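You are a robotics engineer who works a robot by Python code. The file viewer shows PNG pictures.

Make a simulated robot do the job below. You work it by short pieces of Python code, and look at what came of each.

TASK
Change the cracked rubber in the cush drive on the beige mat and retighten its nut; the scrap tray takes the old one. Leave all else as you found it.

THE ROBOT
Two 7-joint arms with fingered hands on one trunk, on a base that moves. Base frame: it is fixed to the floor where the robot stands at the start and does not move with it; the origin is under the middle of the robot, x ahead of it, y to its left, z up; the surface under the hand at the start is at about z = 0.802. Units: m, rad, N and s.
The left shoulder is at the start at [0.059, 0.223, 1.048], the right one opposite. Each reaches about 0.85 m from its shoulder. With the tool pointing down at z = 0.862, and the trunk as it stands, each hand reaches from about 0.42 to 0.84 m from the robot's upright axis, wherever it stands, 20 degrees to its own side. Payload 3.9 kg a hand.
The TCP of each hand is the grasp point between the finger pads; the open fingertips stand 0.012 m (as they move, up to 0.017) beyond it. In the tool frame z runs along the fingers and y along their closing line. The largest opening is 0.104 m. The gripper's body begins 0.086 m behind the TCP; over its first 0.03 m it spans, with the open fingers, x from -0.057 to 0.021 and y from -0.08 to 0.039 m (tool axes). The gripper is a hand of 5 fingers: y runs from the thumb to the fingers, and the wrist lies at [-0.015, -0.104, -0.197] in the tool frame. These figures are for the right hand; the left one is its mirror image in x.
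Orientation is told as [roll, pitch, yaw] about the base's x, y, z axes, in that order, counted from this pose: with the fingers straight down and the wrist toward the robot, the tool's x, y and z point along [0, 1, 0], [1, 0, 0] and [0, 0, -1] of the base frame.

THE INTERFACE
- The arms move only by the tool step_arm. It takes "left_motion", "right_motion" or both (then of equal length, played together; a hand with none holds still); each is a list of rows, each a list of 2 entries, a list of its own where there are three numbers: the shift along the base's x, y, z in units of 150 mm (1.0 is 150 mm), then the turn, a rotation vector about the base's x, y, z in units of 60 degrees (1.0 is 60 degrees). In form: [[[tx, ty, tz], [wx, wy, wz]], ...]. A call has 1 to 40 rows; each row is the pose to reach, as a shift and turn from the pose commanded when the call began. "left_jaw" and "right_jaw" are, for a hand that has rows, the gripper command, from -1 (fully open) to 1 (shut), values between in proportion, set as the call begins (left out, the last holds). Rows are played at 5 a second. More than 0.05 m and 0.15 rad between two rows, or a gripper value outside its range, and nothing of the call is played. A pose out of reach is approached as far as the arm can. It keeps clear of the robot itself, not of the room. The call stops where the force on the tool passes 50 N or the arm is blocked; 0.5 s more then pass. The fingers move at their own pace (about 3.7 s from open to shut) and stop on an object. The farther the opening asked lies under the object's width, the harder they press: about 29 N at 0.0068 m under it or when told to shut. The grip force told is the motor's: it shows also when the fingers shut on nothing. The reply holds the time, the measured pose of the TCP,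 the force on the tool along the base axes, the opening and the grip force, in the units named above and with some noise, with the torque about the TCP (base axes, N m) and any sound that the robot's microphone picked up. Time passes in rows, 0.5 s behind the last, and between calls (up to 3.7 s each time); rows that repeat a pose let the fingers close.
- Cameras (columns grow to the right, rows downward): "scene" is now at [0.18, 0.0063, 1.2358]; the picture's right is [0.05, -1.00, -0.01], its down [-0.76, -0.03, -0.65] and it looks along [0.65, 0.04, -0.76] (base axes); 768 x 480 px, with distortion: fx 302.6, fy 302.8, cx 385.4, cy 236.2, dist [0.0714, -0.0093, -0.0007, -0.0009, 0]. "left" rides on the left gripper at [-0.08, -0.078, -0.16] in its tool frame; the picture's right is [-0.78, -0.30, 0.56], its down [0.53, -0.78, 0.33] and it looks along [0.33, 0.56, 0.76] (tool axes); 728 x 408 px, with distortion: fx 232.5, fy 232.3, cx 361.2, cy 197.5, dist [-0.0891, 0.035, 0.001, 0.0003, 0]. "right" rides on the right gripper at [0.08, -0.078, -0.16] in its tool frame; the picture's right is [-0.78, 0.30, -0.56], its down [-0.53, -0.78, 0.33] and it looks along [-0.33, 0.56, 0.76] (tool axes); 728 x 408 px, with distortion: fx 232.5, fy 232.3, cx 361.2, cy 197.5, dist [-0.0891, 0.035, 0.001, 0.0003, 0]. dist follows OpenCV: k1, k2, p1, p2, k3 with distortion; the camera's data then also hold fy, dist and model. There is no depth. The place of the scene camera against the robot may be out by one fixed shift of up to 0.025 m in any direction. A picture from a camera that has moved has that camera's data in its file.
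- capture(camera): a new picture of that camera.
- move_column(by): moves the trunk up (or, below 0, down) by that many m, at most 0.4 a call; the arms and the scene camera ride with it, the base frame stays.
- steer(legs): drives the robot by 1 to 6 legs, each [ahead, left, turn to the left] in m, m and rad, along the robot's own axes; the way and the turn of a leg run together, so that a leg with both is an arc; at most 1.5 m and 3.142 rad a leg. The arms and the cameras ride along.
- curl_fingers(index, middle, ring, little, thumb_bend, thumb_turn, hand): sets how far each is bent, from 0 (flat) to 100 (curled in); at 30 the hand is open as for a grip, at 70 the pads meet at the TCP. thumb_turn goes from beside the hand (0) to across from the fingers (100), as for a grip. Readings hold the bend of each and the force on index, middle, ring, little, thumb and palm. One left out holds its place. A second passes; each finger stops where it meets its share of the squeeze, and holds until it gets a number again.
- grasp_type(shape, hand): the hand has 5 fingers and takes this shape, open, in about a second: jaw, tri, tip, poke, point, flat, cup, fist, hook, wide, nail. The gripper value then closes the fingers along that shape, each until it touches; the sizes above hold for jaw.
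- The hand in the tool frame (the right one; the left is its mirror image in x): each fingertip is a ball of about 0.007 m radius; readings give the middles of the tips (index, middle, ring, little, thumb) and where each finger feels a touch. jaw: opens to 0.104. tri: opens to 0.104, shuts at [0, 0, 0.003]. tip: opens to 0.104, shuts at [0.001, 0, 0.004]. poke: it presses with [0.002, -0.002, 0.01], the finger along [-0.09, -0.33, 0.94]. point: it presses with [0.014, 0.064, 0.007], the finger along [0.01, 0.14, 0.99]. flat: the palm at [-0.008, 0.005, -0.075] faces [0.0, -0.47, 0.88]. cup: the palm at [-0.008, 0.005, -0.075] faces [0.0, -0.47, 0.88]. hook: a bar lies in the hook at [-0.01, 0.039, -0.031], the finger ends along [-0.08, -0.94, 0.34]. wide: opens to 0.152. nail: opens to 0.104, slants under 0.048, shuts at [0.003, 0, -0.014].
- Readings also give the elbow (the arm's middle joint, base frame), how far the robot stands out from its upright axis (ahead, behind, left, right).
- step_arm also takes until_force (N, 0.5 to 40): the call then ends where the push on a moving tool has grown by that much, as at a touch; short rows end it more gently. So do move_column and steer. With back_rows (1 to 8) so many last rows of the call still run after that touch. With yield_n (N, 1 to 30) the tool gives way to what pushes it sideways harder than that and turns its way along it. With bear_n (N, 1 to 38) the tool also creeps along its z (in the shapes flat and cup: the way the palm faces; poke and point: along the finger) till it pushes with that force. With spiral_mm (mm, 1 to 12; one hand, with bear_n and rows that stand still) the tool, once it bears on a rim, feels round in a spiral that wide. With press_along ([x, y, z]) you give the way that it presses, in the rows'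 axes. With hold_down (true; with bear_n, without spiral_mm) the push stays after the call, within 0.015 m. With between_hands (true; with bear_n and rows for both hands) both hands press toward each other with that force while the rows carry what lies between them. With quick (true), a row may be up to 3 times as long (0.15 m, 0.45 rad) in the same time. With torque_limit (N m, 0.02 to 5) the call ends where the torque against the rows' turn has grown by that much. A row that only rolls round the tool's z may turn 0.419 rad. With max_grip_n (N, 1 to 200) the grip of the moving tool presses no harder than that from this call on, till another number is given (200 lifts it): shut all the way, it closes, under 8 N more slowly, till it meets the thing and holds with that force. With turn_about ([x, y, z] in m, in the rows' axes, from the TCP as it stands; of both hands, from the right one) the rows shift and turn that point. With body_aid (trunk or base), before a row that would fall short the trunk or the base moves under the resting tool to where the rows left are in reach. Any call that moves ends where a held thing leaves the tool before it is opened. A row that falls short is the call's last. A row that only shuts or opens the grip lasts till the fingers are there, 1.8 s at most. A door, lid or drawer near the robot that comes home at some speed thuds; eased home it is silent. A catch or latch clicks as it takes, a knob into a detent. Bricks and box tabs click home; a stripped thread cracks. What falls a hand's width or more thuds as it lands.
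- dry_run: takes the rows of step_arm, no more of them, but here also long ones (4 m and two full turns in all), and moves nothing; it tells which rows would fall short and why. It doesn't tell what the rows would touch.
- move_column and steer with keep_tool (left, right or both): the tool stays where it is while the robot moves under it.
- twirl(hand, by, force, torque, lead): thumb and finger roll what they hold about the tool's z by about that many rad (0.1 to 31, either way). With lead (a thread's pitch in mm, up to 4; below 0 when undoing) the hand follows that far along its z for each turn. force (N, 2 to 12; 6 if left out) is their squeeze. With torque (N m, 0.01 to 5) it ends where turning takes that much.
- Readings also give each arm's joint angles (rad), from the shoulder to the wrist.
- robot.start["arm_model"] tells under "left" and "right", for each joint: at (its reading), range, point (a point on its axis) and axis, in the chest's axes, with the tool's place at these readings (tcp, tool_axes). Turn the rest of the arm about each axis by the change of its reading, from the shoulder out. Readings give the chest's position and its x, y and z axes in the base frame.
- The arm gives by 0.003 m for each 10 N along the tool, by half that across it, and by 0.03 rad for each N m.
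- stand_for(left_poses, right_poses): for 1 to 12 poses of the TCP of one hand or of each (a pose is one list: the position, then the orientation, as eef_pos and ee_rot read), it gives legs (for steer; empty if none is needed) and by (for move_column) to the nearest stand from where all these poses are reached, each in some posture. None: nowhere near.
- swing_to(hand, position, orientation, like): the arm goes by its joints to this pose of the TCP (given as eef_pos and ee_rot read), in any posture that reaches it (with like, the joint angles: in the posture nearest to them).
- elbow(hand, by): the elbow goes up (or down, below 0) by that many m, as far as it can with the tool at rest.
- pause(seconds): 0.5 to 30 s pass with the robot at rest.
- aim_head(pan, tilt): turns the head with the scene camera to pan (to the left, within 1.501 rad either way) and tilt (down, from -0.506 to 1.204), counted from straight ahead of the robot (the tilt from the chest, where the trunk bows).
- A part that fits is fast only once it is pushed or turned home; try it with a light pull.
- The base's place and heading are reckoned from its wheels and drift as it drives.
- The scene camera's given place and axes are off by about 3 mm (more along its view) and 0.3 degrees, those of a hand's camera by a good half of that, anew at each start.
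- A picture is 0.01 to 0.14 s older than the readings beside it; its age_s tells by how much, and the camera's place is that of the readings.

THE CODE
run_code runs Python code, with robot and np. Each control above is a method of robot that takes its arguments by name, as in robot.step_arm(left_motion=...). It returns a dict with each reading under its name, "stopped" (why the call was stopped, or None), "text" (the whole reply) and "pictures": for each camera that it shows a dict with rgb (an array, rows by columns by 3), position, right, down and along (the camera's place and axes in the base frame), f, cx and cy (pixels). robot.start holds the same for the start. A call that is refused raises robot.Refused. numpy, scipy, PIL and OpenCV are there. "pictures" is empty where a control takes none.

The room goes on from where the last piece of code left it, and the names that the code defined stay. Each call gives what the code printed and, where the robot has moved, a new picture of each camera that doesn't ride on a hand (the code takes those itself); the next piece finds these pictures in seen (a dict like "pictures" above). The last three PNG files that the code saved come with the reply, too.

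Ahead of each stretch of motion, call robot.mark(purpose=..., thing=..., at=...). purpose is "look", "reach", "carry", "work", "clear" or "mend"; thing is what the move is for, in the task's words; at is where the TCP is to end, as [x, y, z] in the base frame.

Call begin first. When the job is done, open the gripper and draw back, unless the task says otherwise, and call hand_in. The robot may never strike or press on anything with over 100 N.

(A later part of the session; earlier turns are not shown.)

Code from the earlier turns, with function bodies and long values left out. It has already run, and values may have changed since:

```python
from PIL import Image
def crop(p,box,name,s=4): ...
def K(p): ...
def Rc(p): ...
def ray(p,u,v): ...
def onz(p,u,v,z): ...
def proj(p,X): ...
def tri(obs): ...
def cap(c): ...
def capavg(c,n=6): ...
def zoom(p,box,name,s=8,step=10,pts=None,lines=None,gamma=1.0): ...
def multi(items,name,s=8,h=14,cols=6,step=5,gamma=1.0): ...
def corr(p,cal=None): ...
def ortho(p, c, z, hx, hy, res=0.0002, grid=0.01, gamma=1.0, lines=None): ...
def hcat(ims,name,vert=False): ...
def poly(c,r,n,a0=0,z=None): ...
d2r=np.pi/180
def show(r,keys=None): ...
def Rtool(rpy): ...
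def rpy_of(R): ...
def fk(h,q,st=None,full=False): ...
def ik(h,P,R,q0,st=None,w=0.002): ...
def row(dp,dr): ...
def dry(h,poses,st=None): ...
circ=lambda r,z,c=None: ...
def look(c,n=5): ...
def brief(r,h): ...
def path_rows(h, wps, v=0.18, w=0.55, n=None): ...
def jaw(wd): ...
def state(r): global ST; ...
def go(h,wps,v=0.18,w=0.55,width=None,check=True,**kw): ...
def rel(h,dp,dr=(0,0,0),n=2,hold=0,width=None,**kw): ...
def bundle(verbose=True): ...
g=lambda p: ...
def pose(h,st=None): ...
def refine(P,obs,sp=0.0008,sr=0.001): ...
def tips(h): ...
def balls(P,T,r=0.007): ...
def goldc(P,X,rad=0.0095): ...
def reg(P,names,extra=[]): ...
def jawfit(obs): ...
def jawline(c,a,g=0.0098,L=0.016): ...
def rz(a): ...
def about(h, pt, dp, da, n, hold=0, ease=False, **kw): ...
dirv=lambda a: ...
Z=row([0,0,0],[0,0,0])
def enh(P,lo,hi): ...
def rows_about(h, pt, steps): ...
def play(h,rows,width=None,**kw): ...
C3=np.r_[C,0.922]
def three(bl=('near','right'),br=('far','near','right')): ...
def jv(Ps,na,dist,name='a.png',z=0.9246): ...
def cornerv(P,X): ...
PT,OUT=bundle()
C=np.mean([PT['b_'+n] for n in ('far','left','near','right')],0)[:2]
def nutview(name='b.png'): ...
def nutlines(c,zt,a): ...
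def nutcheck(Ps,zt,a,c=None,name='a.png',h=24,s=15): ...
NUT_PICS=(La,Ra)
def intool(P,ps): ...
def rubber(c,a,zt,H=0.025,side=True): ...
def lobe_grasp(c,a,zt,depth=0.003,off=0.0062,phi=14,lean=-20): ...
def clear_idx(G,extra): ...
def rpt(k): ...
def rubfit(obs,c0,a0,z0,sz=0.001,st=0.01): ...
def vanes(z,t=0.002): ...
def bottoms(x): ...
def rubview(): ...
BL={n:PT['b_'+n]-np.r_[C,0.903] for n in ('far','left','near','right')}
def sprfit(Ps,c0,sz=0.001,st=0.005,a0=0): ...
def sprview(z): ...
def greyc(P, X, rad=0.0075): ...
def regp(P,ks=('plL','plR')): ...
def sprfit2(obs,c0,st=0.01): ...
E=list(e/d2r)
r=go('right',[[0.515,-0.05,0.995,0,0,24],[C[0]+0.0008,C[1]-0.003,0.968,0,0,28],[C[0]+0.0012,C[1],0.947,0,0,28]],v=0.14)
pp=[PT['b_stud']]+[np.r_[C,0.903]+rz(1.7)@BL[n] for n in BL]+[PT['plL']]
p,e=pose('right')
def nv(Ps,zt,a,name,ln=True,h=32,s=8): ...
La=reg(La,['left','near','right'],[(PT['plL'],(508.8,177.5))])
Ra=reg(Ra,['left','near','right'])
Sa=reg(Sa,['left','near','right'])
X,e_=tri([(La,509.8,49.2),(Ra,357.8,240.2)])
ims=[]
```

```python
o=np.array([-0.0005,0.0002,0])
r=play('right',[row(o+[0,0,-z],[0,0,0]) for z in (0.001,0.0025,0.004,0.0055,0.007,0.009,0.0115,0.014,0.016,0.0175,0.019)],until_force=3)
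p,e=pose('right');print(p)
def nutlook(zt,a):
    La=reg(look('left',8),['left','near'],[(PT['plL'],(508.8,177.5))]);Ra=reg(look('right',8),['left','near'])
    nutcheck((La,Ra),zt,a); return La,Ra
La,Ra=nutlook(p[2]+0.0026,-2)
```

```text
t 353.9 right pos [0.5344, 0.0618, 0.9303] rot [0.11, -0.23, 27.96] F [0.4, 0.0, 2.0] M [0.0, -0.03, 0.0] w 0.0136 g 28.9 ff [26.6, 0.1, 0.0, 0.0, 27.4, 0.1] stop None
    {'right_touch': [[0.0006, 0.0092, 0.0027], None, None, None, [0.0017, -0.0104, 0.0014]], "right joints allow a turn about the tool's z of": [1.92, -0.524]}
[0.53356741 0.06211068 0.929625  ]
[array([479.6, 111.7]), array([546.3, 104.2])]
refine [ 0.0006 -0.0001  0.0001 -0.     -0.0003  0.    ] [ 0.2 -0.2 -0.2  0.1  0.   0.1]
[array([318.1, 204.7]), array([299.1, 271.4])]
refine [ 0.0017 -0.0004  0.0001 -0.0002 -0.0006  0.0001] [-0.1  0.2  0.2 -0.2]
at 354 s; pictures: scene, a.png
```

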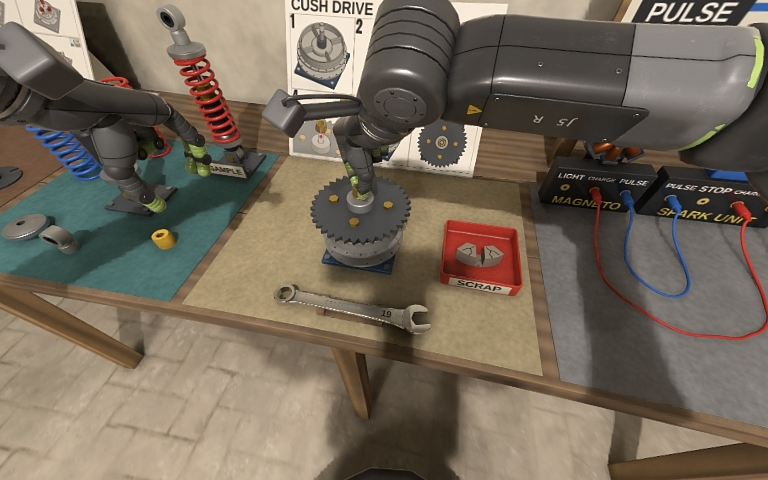

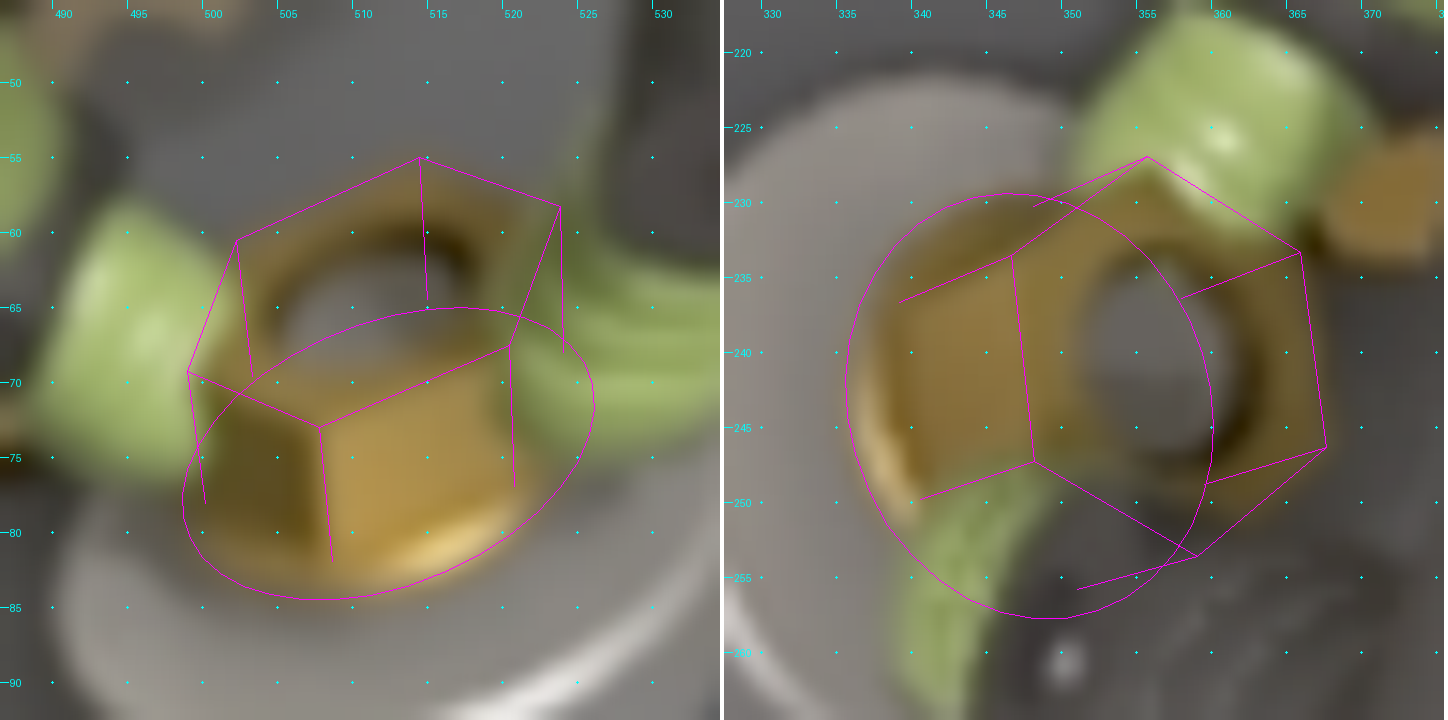

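```python
robot.mark(purpose='work',thing='nut',at=[*C,0.9245])
r=robot.twirl(hand='right',by=27,lead=1.25); brief(r,'right'); state(r); print(pose('right'),r['right_fingertips']); DOWN=r['fingers rolled']
zt=0.9322-DOWN/6.283*0.00125;print(zt)
La,Ra=nutlook(zt,pose('right')[1][2]/d2r-28)
```

```text
t 452.6 right pos [0.5479, 0.0535, 0.9248] rot [0.69, -0.92, 10.71] F [-3.6, -3.8, 3.9] M [-0.02, 0.07, 0.04] w 0.0277 g 0.0 ff [0.0, 0.0, 0.1, 0.0, 7.9, 0.1] stop it turns too hard, or the strokes slip, at about 0.32 N m
    {'left_mean force': [0.07, 0.09, 0.06], 'right_mean force': [1.36, -2.38, 2.66], 'right_touch': [None, None, None, None, [0.004, -0.0221, 0.0089]], 'fingers rolled': 25.168, 'strokes': 32}
(array([0.5474843 , 0.05330402, 0.92495085]), array([ 0.012, -0.016,  0.187])) [[-0.0002, 0.0194, 0.0042], [-0.0084, -0.0034, -0.0479], [-0.0244, -0.0078, -0.0549], [-0.037, -0.007, -0.0621], [0.0007, -0.0231, 0.0026]]
0.9271928378163298
[array([478.7, 111.3]), array([545.1, 104.9])]
refine [ 0.0001 -0.0004  0.0004  0.0001 -0.0005 -0.0001] [ 0.3  0.4  0.2 -0.5 -0.6  0.1]
[array([292.6, 214.6]), array([291.3, 292.8])]
refine [ 0.0004 -0.0007 -0.0005 -0.0005  0.0002  0.0009] [-0.8  0.3  0.7 -0.2]
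at 453 s; pictures: scene, a.png
```

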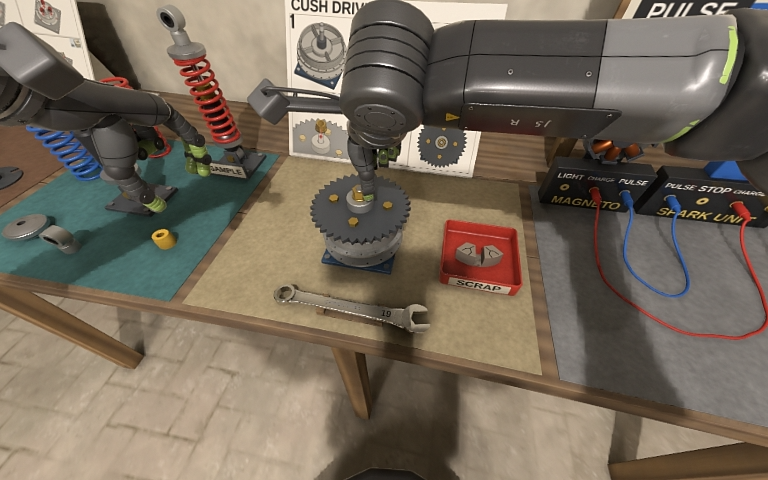

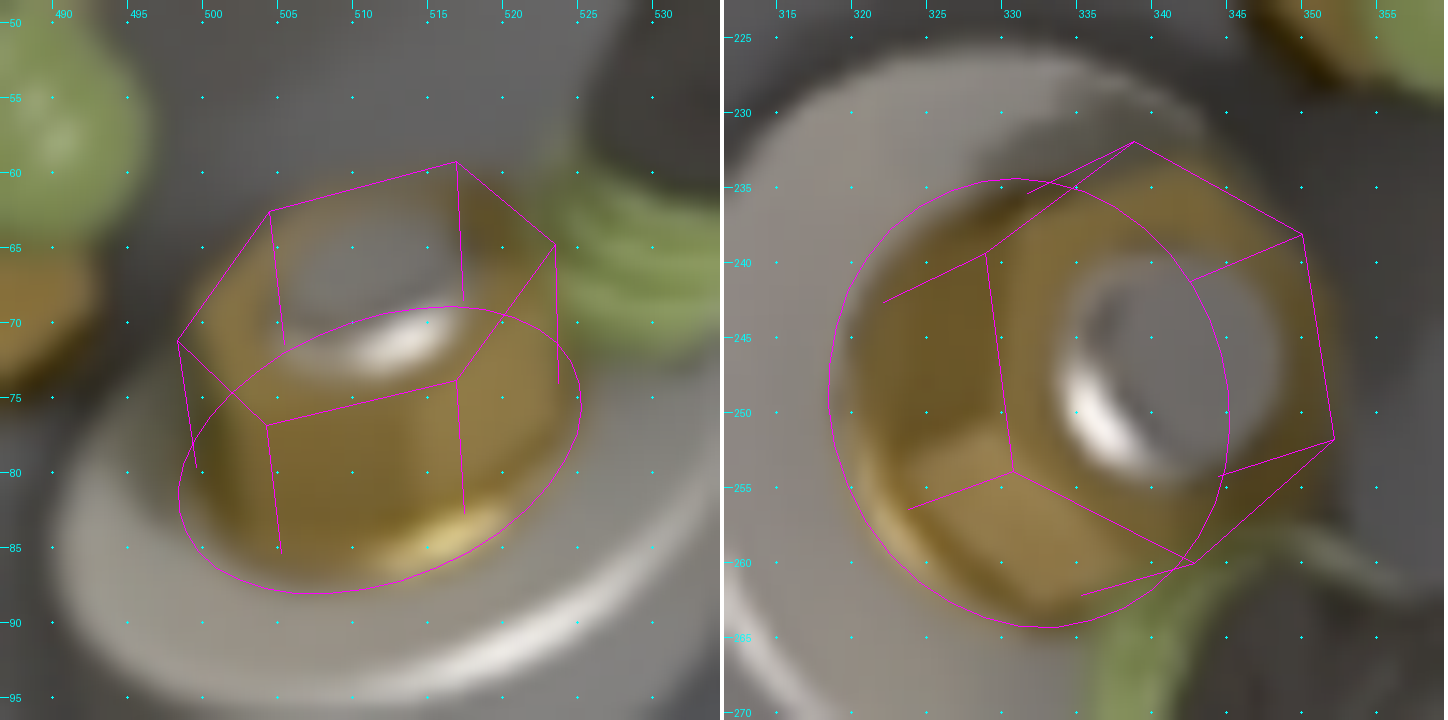

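```python
print(pose('right'), pose('left'))
print(tips('right'))
print({k:np.round(v_,4).tolist() for k,v_ in PT.items()})
```

```text
(array([0.5474843 , 0.05330402, 0.92495085]), array([ 0.012, -0.016,  0.187])) (array([0.46964648, 0.27247211, 0.97787   ]), array([ 0.002, -0.001, -0.213]))
[[0.56663752 0.05677577 0.92105967]
 [0.54506104 0.0437121  0.97268608]
 [0.54362128 0.02707148 0.97942232]
 [0.54665482 0.01473489 0.9864825 ]
 [0.52469473 0.04973611 0.92199018]]
{'b_far': [0.5745, 0.0572, 0.9029], 'b_left': [0.5366, 0.105, 0.903], 'b_near': [0.4887, 0.0676, 0.9032], 'b_right': [0.5262, 0.0197, 0.903], 'b_stud': [0.5321, 0.0624, 0.9298], 'm_FL': [0.4005, 0.325, 0.8025], 'm_t1': [0.4038, 0.3445, 0.8023], 'm_t2': [0.7873, 0.2862, 0.8024], 'm_FR': [0.3216, -0.1885, 0.8024], 'm_g': [0.3178, -0.209, 0.8025], 'm_BR': [0.7068, -0.2479, 0.8025], 'postL': [0.7875, 0.2527, 0.813], 'postR': [0.7218, -0.1531, 0.806], 'bush': [0.5129, 0.4033, 0.8277], 'plL': [0.4891, 0.1204, 0.8151], 'plR': [0.4733, 0.0197, 0.8152], 'ring': [0.412, 0.1682, 0.825], 'jaw1': [0.3908, -0.0241, 0.8203], 'jaw2': [0.3724, -0.0262, 0.8207], 'jaw3': [0.3938, -0.0447, 0.8202], 'jaw4': [0.3742, -0.0471, 0.8201], 'nine': [0.3881, 0.0118, 0.8179], 'blk': [0.3886, 0.1079, 0.8146], 'old_Lis': [0.5026, 0.0737, 0.8854], 'old_Lie': [0.5084, 0.0876, 0.8853], 'old_Loe': [0.4967, 0.105, 0.8838], 'old_Los': [0.4785, 0.0771, 0.8847], 'old_Ris': [0.5009, 0.0611, 0.8848], 'old_Rie': [0.5028, 0.0459, 0.8856], 'old_Roe': [0.4853, 0.0318, 0.8843], 'old_Ros': [0.477, 0.0638, 0.8838], 'old_cL': [0.4959, 0.0839, 0.8852], 'old_cR': [0.4906, 0.0525, 0.8853]}
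at 453 s; pictures: none, as the robot has not moved
```

```python
robot.mark(purpose='clear',thing='nut',at=[0.457,-0.16,1.07])
r=go('right',[[0.545,0.049,0.935,0,0,10],[0.54,0.035,0.975,0,0,8],[0.50,-0.06,1.04,0,0,4],[0.457,-0.16,1.07,0,0,0]],v=0.16)
S=reg(look('scene',8),['near','right']); R=reg(look('right',8),['far','near','right']); L=look('left',8)
Image.fromarray(S['rgb']).save('s.png'); Image.fromarray(R['rgb']).save('r.png'); Image.fromarray(L['rgb']).save('l.png')
```

```text
t 456.0 right pos [0.4579, -0.1585, 1.0692] rot [0.29, -0.52, -0.06] F [0.7, 0.4, -0.2] M [0.01, -0.01, 0.0] w 0.027 g 0.0 ff [0.0, 0.0, 0.0, 0.1, 0.1, 0.0] stop None
    {"right joints allow a turn about the tool's z of": [2.269, -0.873]}
[array([352.6, 221. ]), array([387. , 204.7])]
refine [ 0.0001 -0.0003 -0.0001 -0.0003 -0.0001 -0.0001] [ 0.3  0.2 -0.2 -0.2]
[array([198.7, 116.6]), array([139.5, 151.7]), array([199.8, 155. ])]
refine [ 0.0009 -0.0007 -0.0001 -0.0007 -0.0009  0.0005] [-0.5 -0.3  0.4  0.4  0.2 -0.3]
at 456 s; pictures: scene, s.png, r.png, l.png
```

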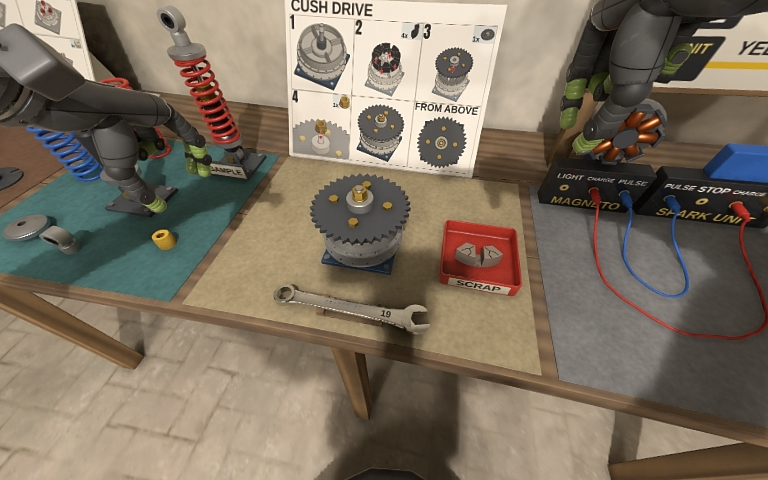

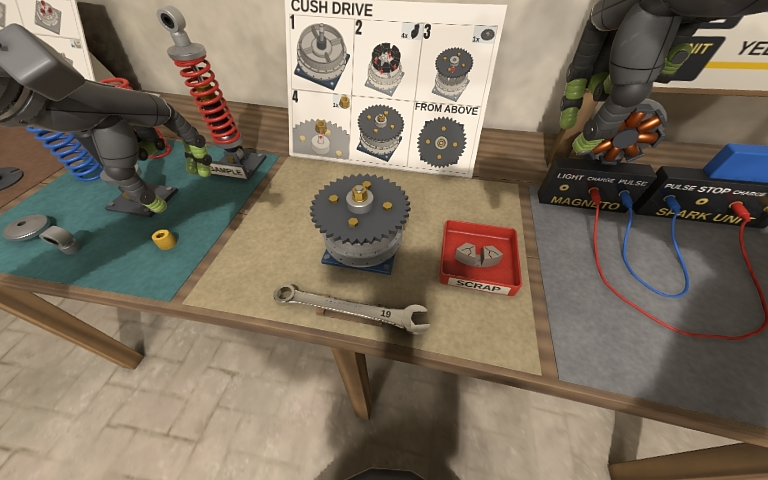

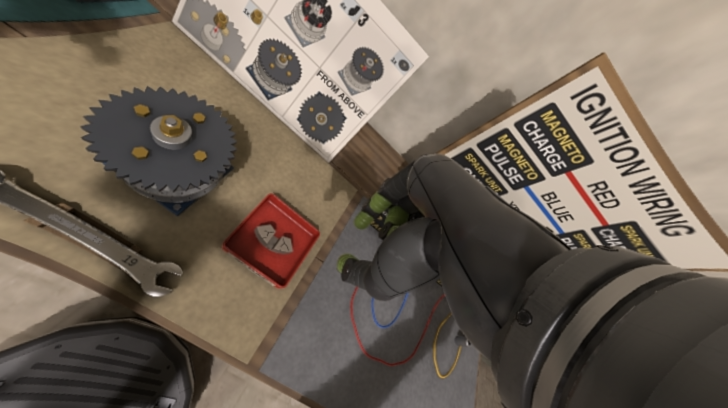

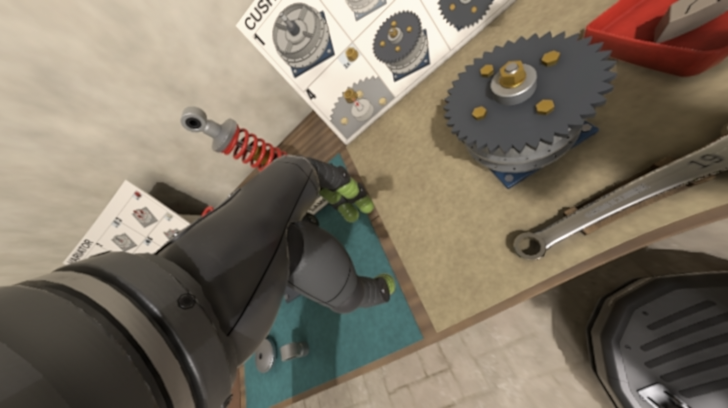

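```python
S0_=look('scene',12);L0_=look('left',12);R0_=look('right',12)
print(sprfit([(S0_,['near','right','left']),(L0_,['near','right','left','far']),(R0_,['near','right','left','far'])],[C[0],C[1],0.903] if abs(BL['near'][2])<0.002 else C3,a0=1.7), BL)
S=reg(S0_,['near','right','left']);L=reg(L0_,['near','right','left','far']);R=reg(R0_,['near','right','left','far'])
nutcheck((S,L,R),0.9268,-35,name='a.png',h=20,s=16)
ims=[]
for P in (S,L,R):
    u,v=proj(P,[C[0],C[1],0.92])[0]; ims.append(zoom(P,(u-20,v-20,u+20,v+20),'/tmp/1.jpg',16,5,gamma=0.75))
hcat(ims,'b.png')
ims=[]
for P in (S,R):
    u,v=proj(P,PT['nine'])[0]; ims.append(zoom(P,(u-110,v-50,u+60,v+50),'/tmp/1.jpg',5,10,pts=np.array([PT[k] for k in ('jaw1','jaw2','jaw3','jaw4','nine','ring')])))
hcat(ims,'c.png')
```

```text
sprocket [0.5307 0.063  0.9033] [0.13 0.02 0.7 ] [-0.4  0.3 -0.4  0.3 -0.3  0.4  0.1 -0.1  0.2 -0.2  0.1 -0.1 -0.3  0.
  0.2 -0.1  0.1 -0.1  0.2 -0.   0.2 -0.1] [array([352.6, 221. ]), array([387. , 204.7]), array([333. , 197.6]), array([544.8, 105.3]), array([550.4,  56.3]), array([478.6, 111.5]), array([486.3,  69. ]), array([139.5, 151.7]), array([199.8, 155. ]), array([141.1, 109. ]), array([198.7, 116.6])]
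[0.53068455 0.0629631  0.90329291 0.00228997 0.00042193 0.01229976] {'far': array([ 0.04280843, -0.00642386, -0.00007307]), 'left': array([0.00639013, 0.0424427 , 0.00003619]), 'near': array([-0.04262479,  0.00647984,  0.0001543 ]), 'right': array([-0.00657377, -0.04249868,  0.00004523])}
[array([352.6, 221. ]), array([387. , 204.7]), array([333. , 197.6])]
refine [ 0.     -0.0003 -0.0001 -0.0005  0.0001  0.0002] [ 0.4 -0.  -0.2 -0.4 -0.2  0.4]
[array([544.8, 105.3]), array([550.4,  56.3]), array([478.6, 111.5]), array([486.3,  69. ])]
refine [ 0.0002 -0.0005  0.0004 -0.0006  0.0003  0.0021] [ 0.6 -0.5 -0.5 -0.2  0.5  0.3 -0.7  0.5]
[array([139.5, 151.7]), array([199.8, 155. ]), array([141.1, 109. ]), array([198.7, 116.6])]
refine [ 0.0008 -0.0007 -0.0001 -0.0007 -0.0008  0.001 ] [ 0.6  0.3  0.4 -0.4 -0.5  0.3 -0.4 -0.4]
at 456 s; pictures: a.png, b.png, c.png
```

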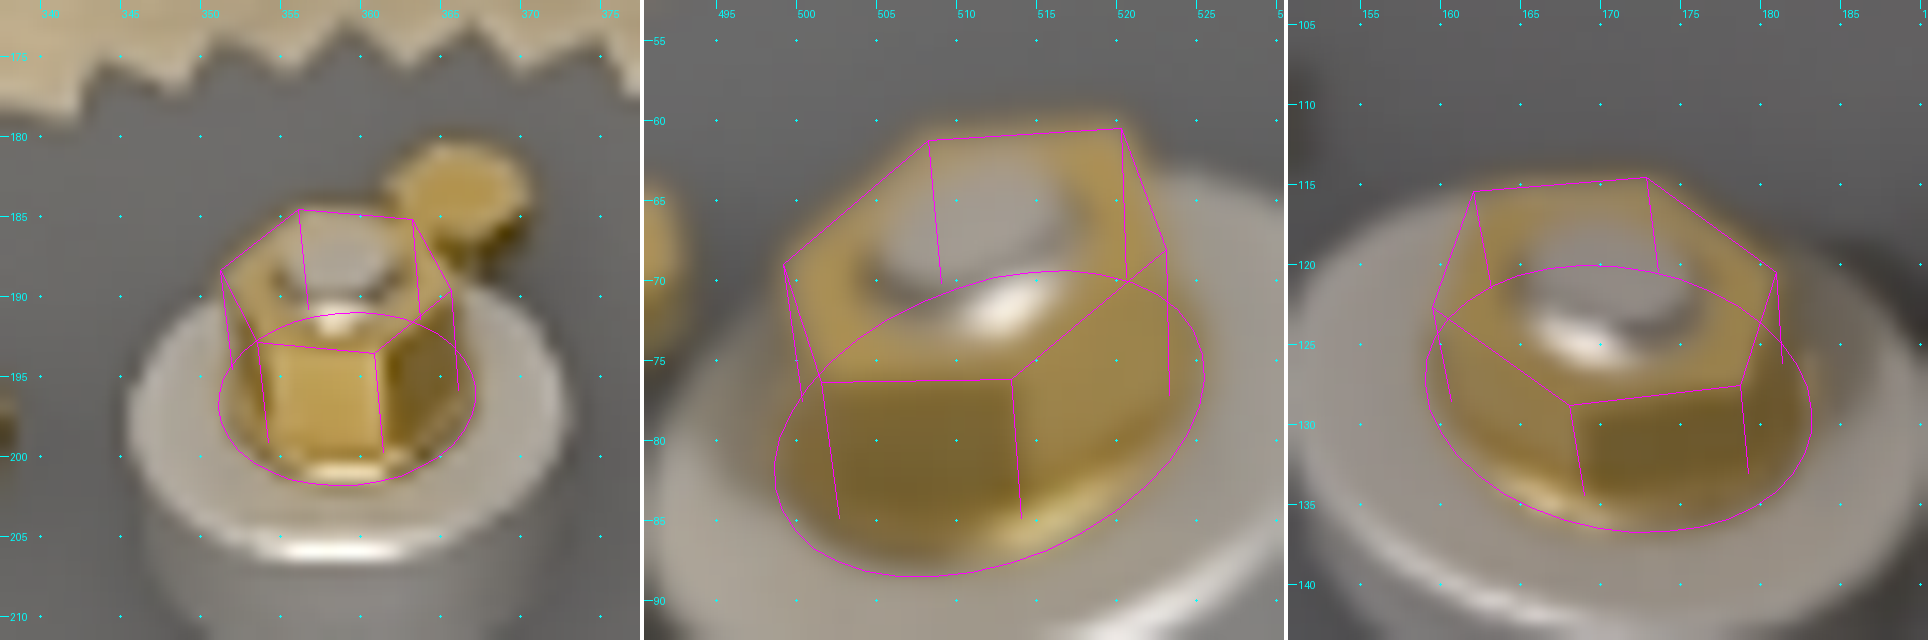

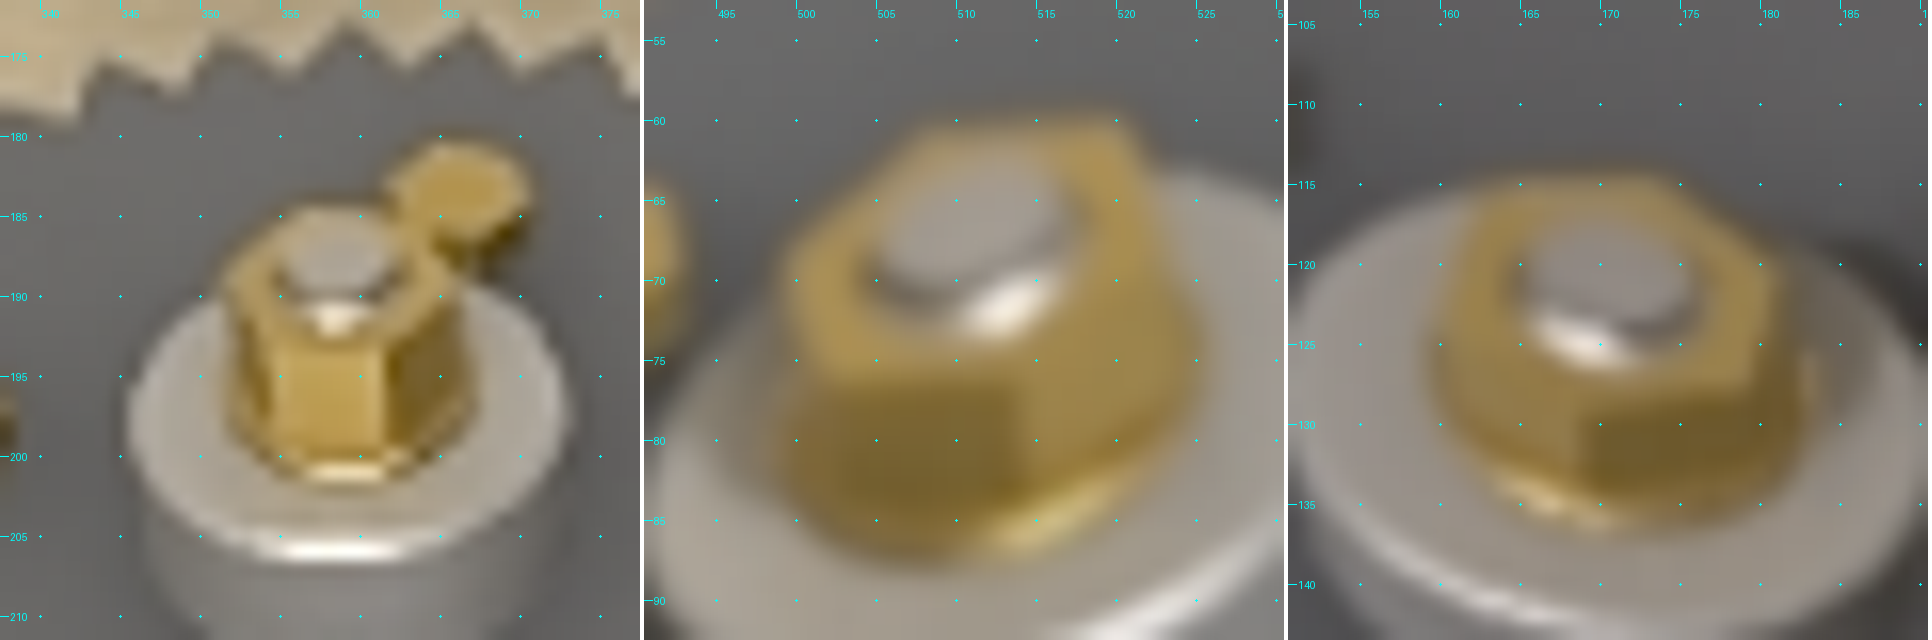

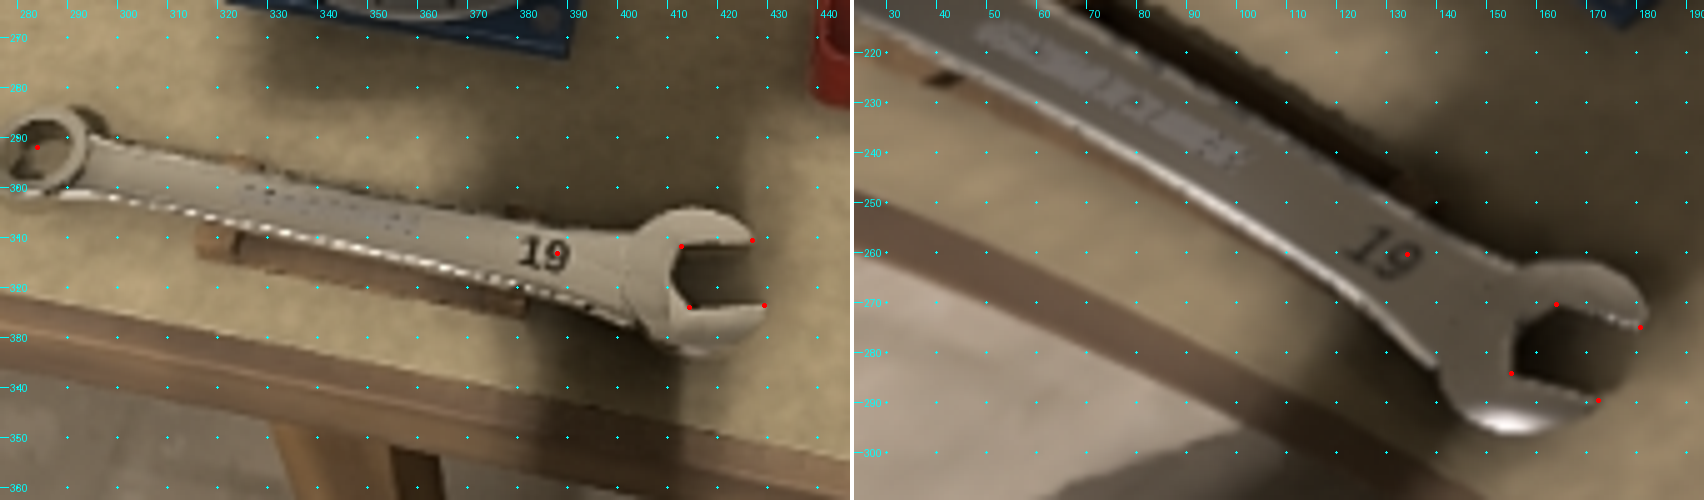

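```python
Sn,Ln,Rn=S,L,R
robot.mark(purpose='reach',thing='spanner',at=[0.3965,0.067,0.819])
r=robot.grasp_type(shape='jaw',hand='left'); state(r)
r=go('left',[[0.405,0.16,0.955,0,0,-10],[0.386,0.078,0.90,0,0,-8.7],[0.388,0.068,0.87,0,0,-8.7],[0.3915,0.0675,0.842,0,0,-8.7],[0.3965,0.067,0.819,0,0,-8.7]],v=0.11,width=0.040)
print(tips('left'))
L=look('left',3); R=look('right',3)
Image.fromarray(L['rgb']).save('l.png'); Image.fromarray(R['rgb']).save('r.png')
```

```text
t 461.2 left pos [0.3965, 0.0643, 0.819] rot [0.11, -0.06, -8.82] F [-1.1, -0.8, 0.4] M [-0.03, 0.0, 0.0] w 0.0405 g 0.1 ff [0.1, 0.1, 0.0, 0.0, 0.0, 0.0] stop None
    {"left joints allow a turn about the tool's z of": [4.363, -1.396]}
[[0.42272438 0.05452487 0.81453661]
 [0.42458671 0.07174172 0.81517041]
 [0.42872459 0.08799188 0.8189054 ]
 [0.43198938 0.10193184 0.83103507]
 [0.36773489 0.06862386 0.81589111]]
at 461 s; pictures: scene, l.png, r.png
```

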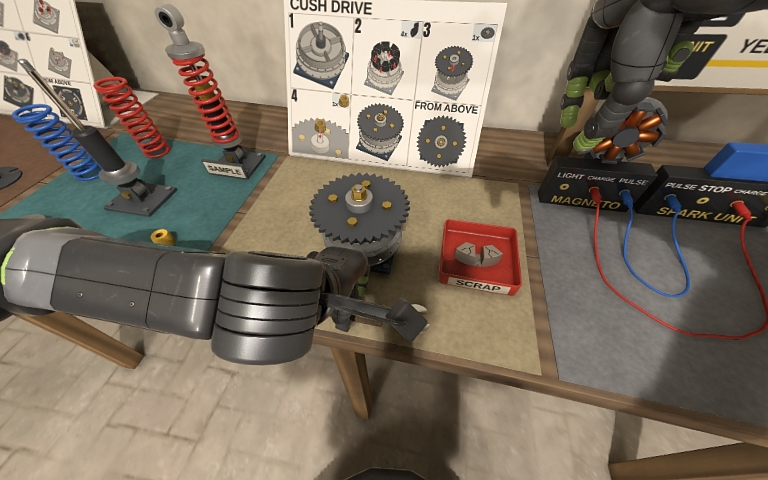

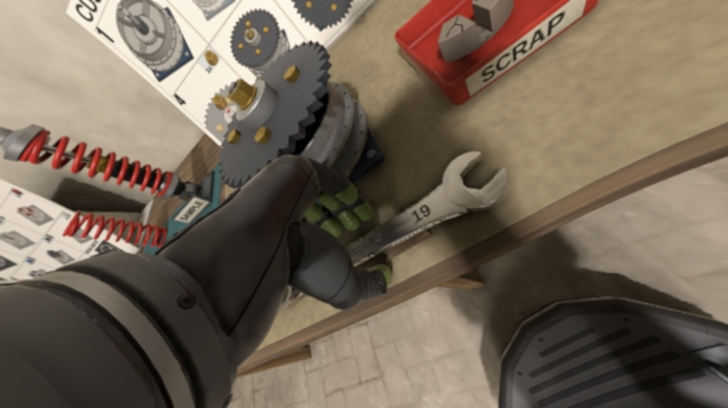

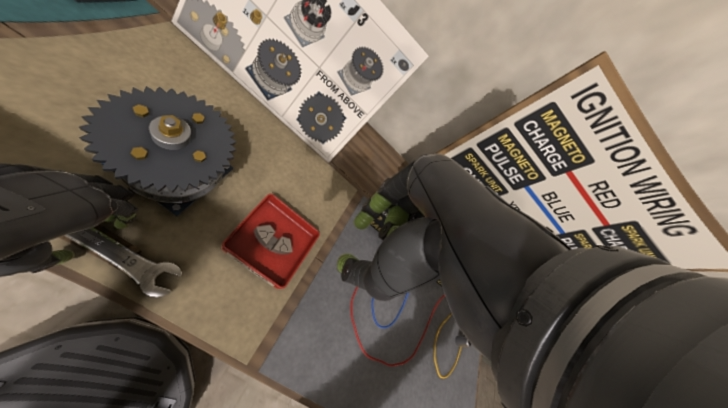

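```python
r=play('left',[Z]*7,width=0)
if 0.008<r['left_width']<0.03:
    yaw=37.; 
    def tcp_for(cj,yaw,off=(-0.0967,0.0085)):
        tx=rz(yaw)@np.array([0,1.,0]); ty=rz(yaw)@np.array([1.,0,0]); return np.array(cj)-off[0]*tx-off[1]*ty
    tg=tcp_for(np.r_[C,0.927]+0.042*dirv(147),yaw); print(tg)
    robot.mark(purpose='carry',thing='spanner',at=tg.tolist())
    r=go('left',[[0.395,0.065,0.845,0,0,-8.7],[0.393,0.067,0.875,0,0,-8.7],[0.392,0.085,0.93,0,-1,-3],[0.41,0.125,0.942,0,-2,17],[*tg,0,-2,yaw]],v=0.12)
    L=look('left',8); R=look('right',8); S=look('scene',8)
    Image.fromarray(L['rgb']).save('l.png'); Image.fromarray(R['rgb']).save('r.png')
```

```text
t 464.7 left pos [0.3968, 0.0646, 0.8192] rot [0.23, -0.06, -8.82] F [-2.0, 1.0, 2.7] M [0.06, -0.04, 0.01] w 0.0103 g 29.2 ff [17.2, 7.5, 4.1, 0.0, 29.0, 0.1] stop None
    {'left_mean force': [-0.1, -0.09, 0.37], 'left_touch': [[-0.01, 0.009, 0.0049], [0.0106, 0.0085, 0.0039], [0.0261, 0.0074, 0.0021], None, [-0.0014, -0.0113, 0.003]], 'right_mean force': [-0.07, -0.17, 0.02], "left joints allow a turn about the tool's z of": [4.363, -1.396]}
[0.43189495 0.15733186 0.927     ]
t 467.7 left pos [0.4309, 0.1584, 0.9267] rot [-0.29, -2.06, 37.18] F [0.1, 0.7, -2.3] M [0.03, 0.0, 0.01] w 0.0105 g 29.0 ff [17.9, 9.4, 1.0, 0.1, 26.5, 0.1] stop None
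    {'left_touch': [[-0.0017, 0.0112, 0.0042], [0.0101, 0.0073, 0.0031], [0.0258, 0.0011, 0.0027], None, [-0.0028, -0.0096, 0.0031]], "left joints allow a turn about the tool's z of": [4.887, -1.571]}
at 468 s; pictures: scene, l.png, r.png
```

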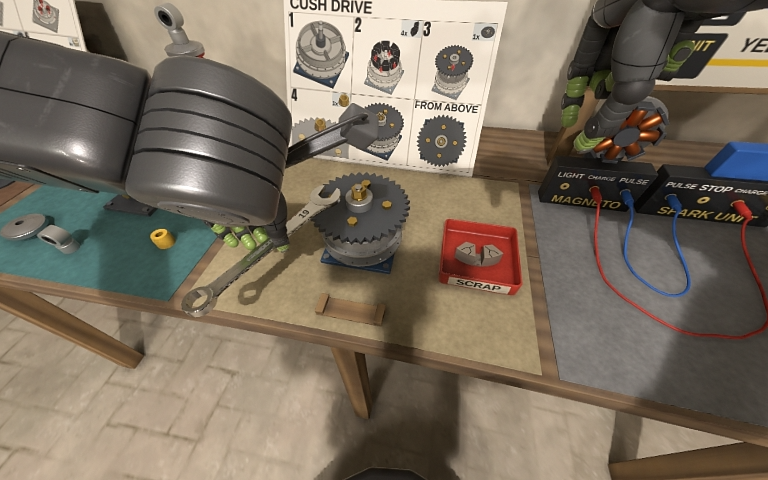

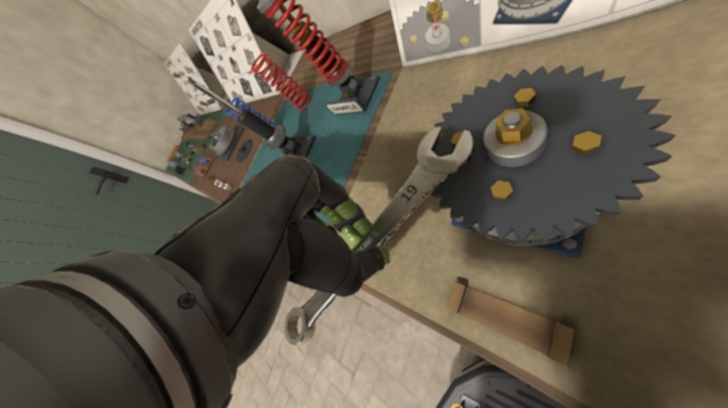

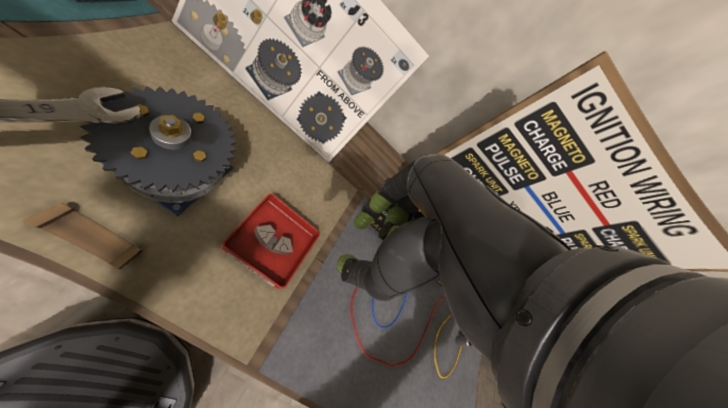

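```python
S=reg(look('scene',12),['near','right']);L=reg(look('left',12),['near','right','far']);R=reg(look('right',12),['near','right','far'])
cj=np.r_[C,0.928]+0.042*dirv(147)
ims=[]
for P,h in ((S,24),(L,36),(R,36)):
    u,v=proj(P,cj)[0]; ims.append(zoom(P,(u-h,v-h,u+h,v+h),'/tmp/1.jpg',int(324/h),5,gamma=0.8))
hcat(ims,'a.png')
nutcheck((S,L,R),0.9268,-33,name='b.png',h=24,s=13)
```

```text
[array([351.7, 220. ]), array([386.4, 203.5])]
refine [ 0.0001 -0.0004 -0.0001 -0.0003 -0.0001 -0.0001] [ 0.3  0.1 -0.2 -0.1]
[array([501.2, 189. ]), array([586.7, 140.3]), array([524.2,  94.4])]
refine [ 0.0004  0.0001 -0.0001 -0.0003 -0.0003  0.0029] [ 0.9  0.4 -0.  -0.6 -1.   0.2]
[array([138.4, 151.7]), array([199.1, 155. ]), array([198.1, 116.4])]
refine [ 0.0004 -0.0007 -0.0004 -0.0008 -0.0004  0.0006] [ 0.3  0.4  0.2 -0.2 -0.6 -0.2]
at 468 s; pictures: a.png, b.png
```

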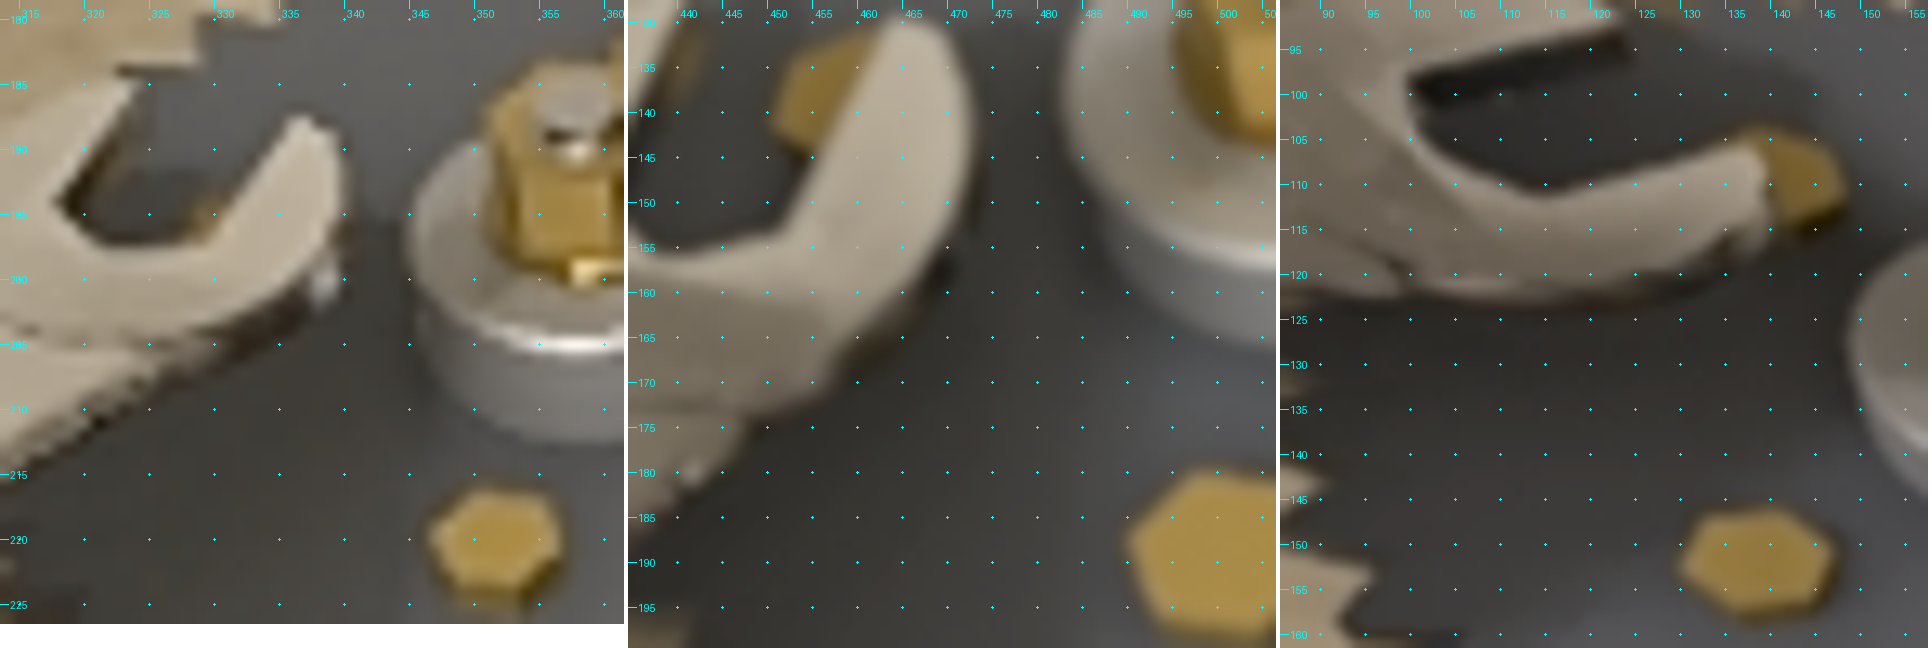

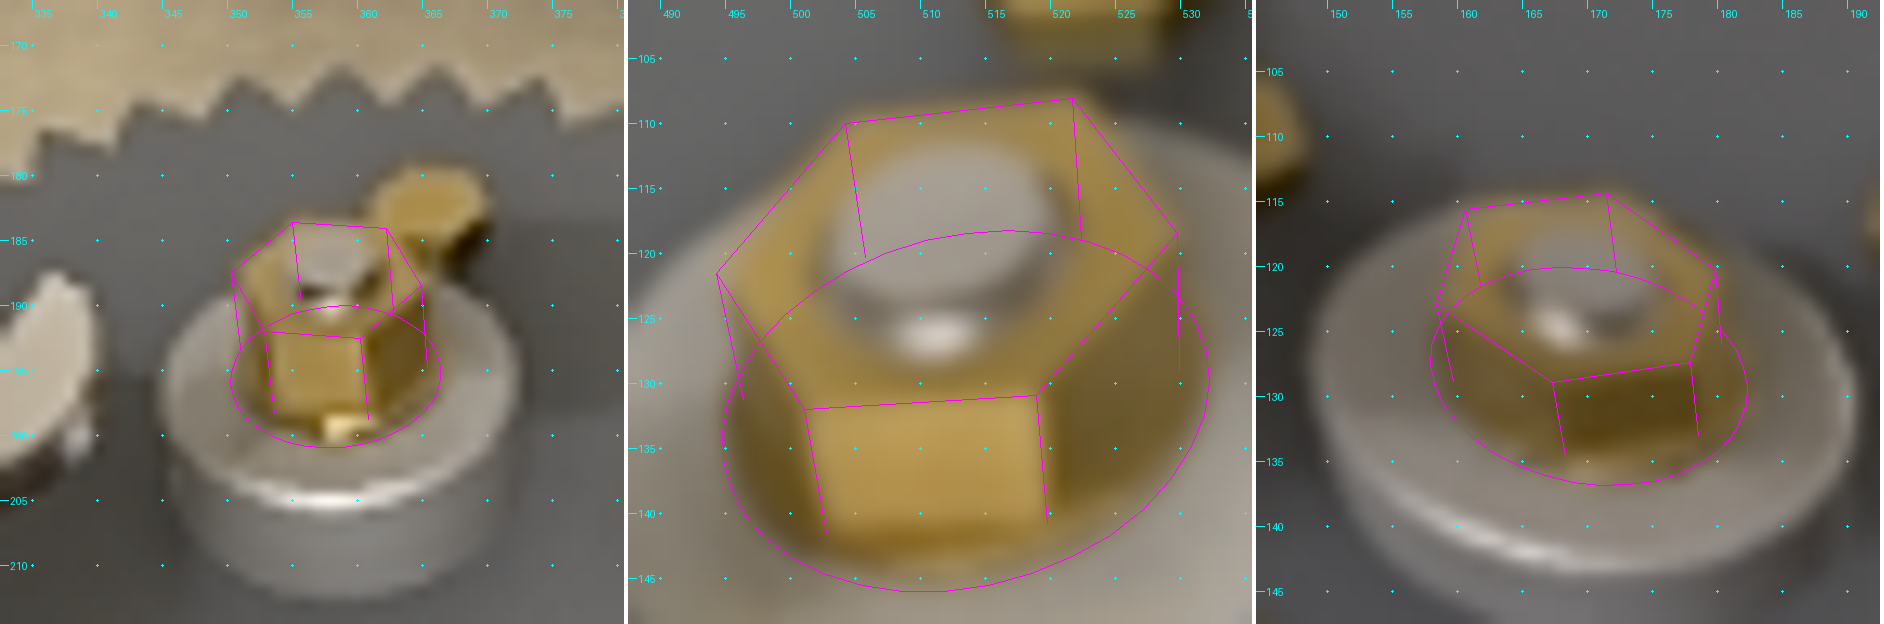

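```python
ims=[]
for P,h,(u,v) in ((S,20,(327,193)),(L,30,(447,143)),(R,32,(116,104))):
    ims.append(zoom(P,(u-h,v-h,u+h,v+h),'/tmp/1.jpg',int(324/h),5,gamma=0.8))
hcat(ims,'a.png')
print(tips('left'))
```

```text
[[0.44281083 0.16747161 0.92319322]
 [0.43294781 0.17380251 0.92399363]
 [0.41815968 0.18281669 0.92758745]
 [0.4119458  0.19825835 0.93927261]
 [0.42211929 0.14588388 0.92355401]]
at 468 s; pictures: a.png
```

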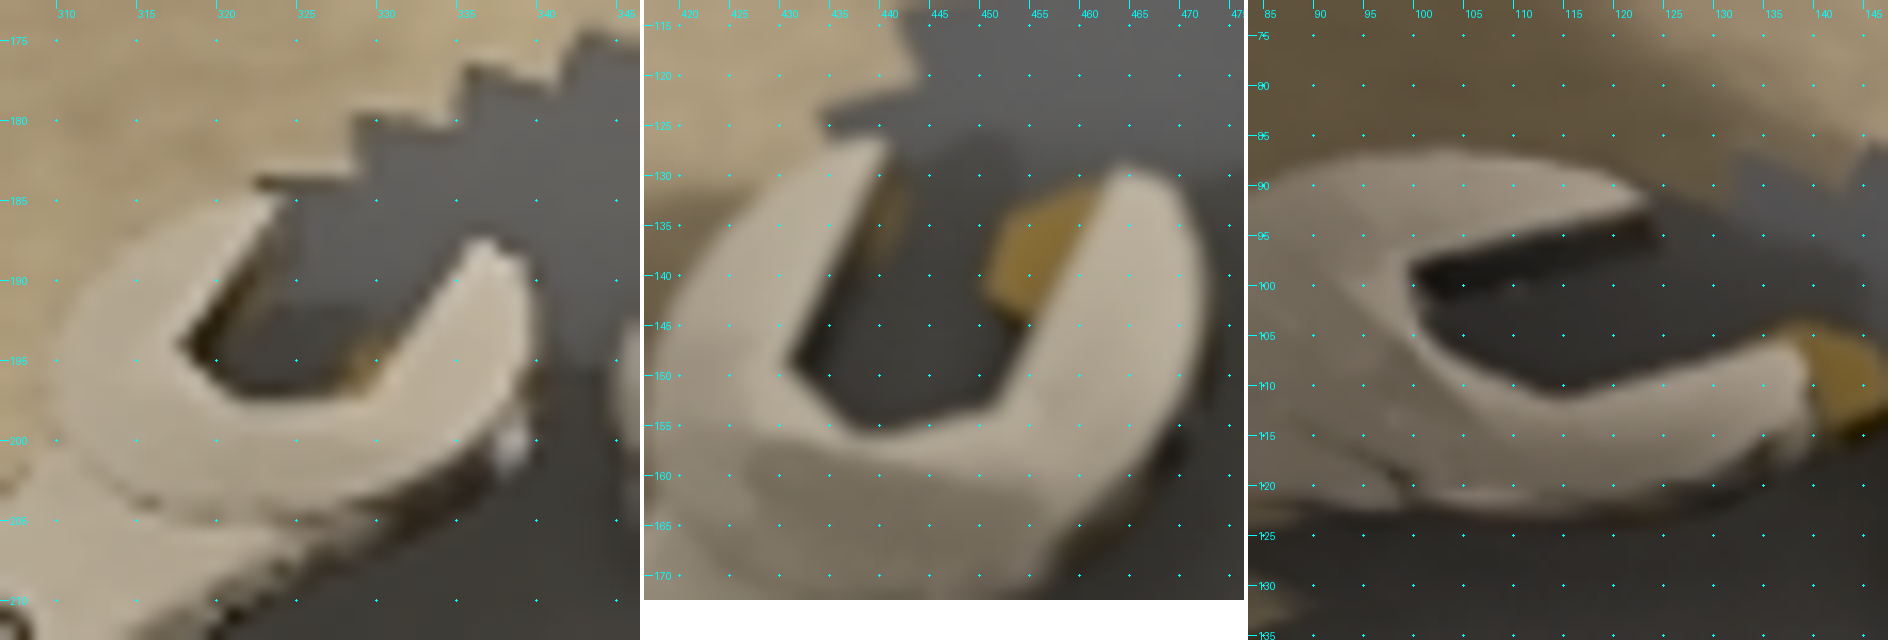

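```python
JL=[(430.4,148.6),(451.9,153.2),(441.2,126.0),(463.4,128.6)]
cj,aj=jawfit([[(S,(317.3,194.2)),(L,JL[0]),(R,(99.2,97.6))],[(S,(329.4,197.5)),(L,JL[1]),(R,(114.6,111.5))],[(S,(324.3,184.3)),(L,JL[2]),(R,(124.0,92.1))],[(S,(336.2,187.1)),(L,JL[3]),(R,(138.0,105.0))]])
p,e=pose('left'); print(p,e/d2r, rz(-e[2]/d2r)@(cj-p))
```

```text
Traceback (most recent call last):
  File "code93", line 2, in <module>
    cj,aj=jawfit([[(S,(317.3,194.2)),(L,JL[0]),(R,(99.2,97.6))],[(S,(329.4,197.5)),(L,JL[1]),(R,(114.6,111.5))],[(S,(324.3,184.3)),(L,JL[2]),(R,(124.0,92.1))],[(S,(336.2,187.1)),(L,JL[3]),(R,(138.0,105.0))]])
          ~~~~~~^^^^^^^^^^^^^^^^^^^^^^^^^^^^^^^^^^^^^^^^^^^^^^^^^^^^^^^^^^^^^^^^^^^^^^^^^^^^^^^^^^^^^^^^^^^^^^^^^^^^^^^^^^^^^^^^^^^^^^^^^^^^^^^^^^^^^^^^^^^^^^^^^^^^^^^^^^^^^^^^^^^^^^^^^^^^^^^^^^^^^^^^^^^^^^^^
  File "code21", line 6, in jawfit
    X,e=tri(o); J.append(X); print(X.round(4),e)
        ~~~^^^
  File "code2", line 15, in tri
    for p,u,v in obs:
        ^^^^^
ValueError: not enough values to unpack (expected 3, got 2)
at 468 s; pictures: none, as the robot has not moved
```

```python
cj,aj=jawfit([[(S,317.3,194.2),(L,*JL[0]),(R,99.2,97.6)],[(S,329.4,197.5),(L,*JL[1]),(R,114.6,111.5)],[(S,324.3,184.3),(L,*JL[2]),(R,124.0,92.1)],[(S,336.2,187.1),(L,*JL[3]),(R,138.0,105.0)]])
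p,e=pose('left'); print(p,e/d2r, rz(-e[2]/d2r)@(cj-p))
hcat([ortho(q,cj,cj[2],0.028,0.028,0.00009,0.005,lines=[jawline(cj,aj)],gamma=0.7) for q in (S,L,R)],'a.png')
```

```text
[0.511  0.1174 0.931 ] [array([0.1, 0.1]), array([-0. ,  0.2]), array([-0.1, -0.2])]
[0.5059 0.0997 0.9303] [array([-0.2, -0.1]), array([0.2, 0. ]), array([0.1, 0.1])]
[0.5309 0.1107 0.9325] [array([0. , 0.2]), array([ 0.4, -0.3]), array([-0.4, -0.3])]
[0.5263 0.0929 0.932 ] [array([-0.2,  0.2]), array([ 0.7, -0.5]), array([-0.3, -0.1])]
heading -18.43218899707118 gap 0.018370565220660304 0.018349914920172444 centre [0.5138 0.1068 0.9314] nut along 0.03141664328077969 across -0.03633793283482864
[0.4306555  0.1582766  0.92684696] [-0.2864789  -2.06264806 37.1849609 ] [ 0.03508908 -0.0912936   0.00459499]
at 468 s; pictures: a.png
```

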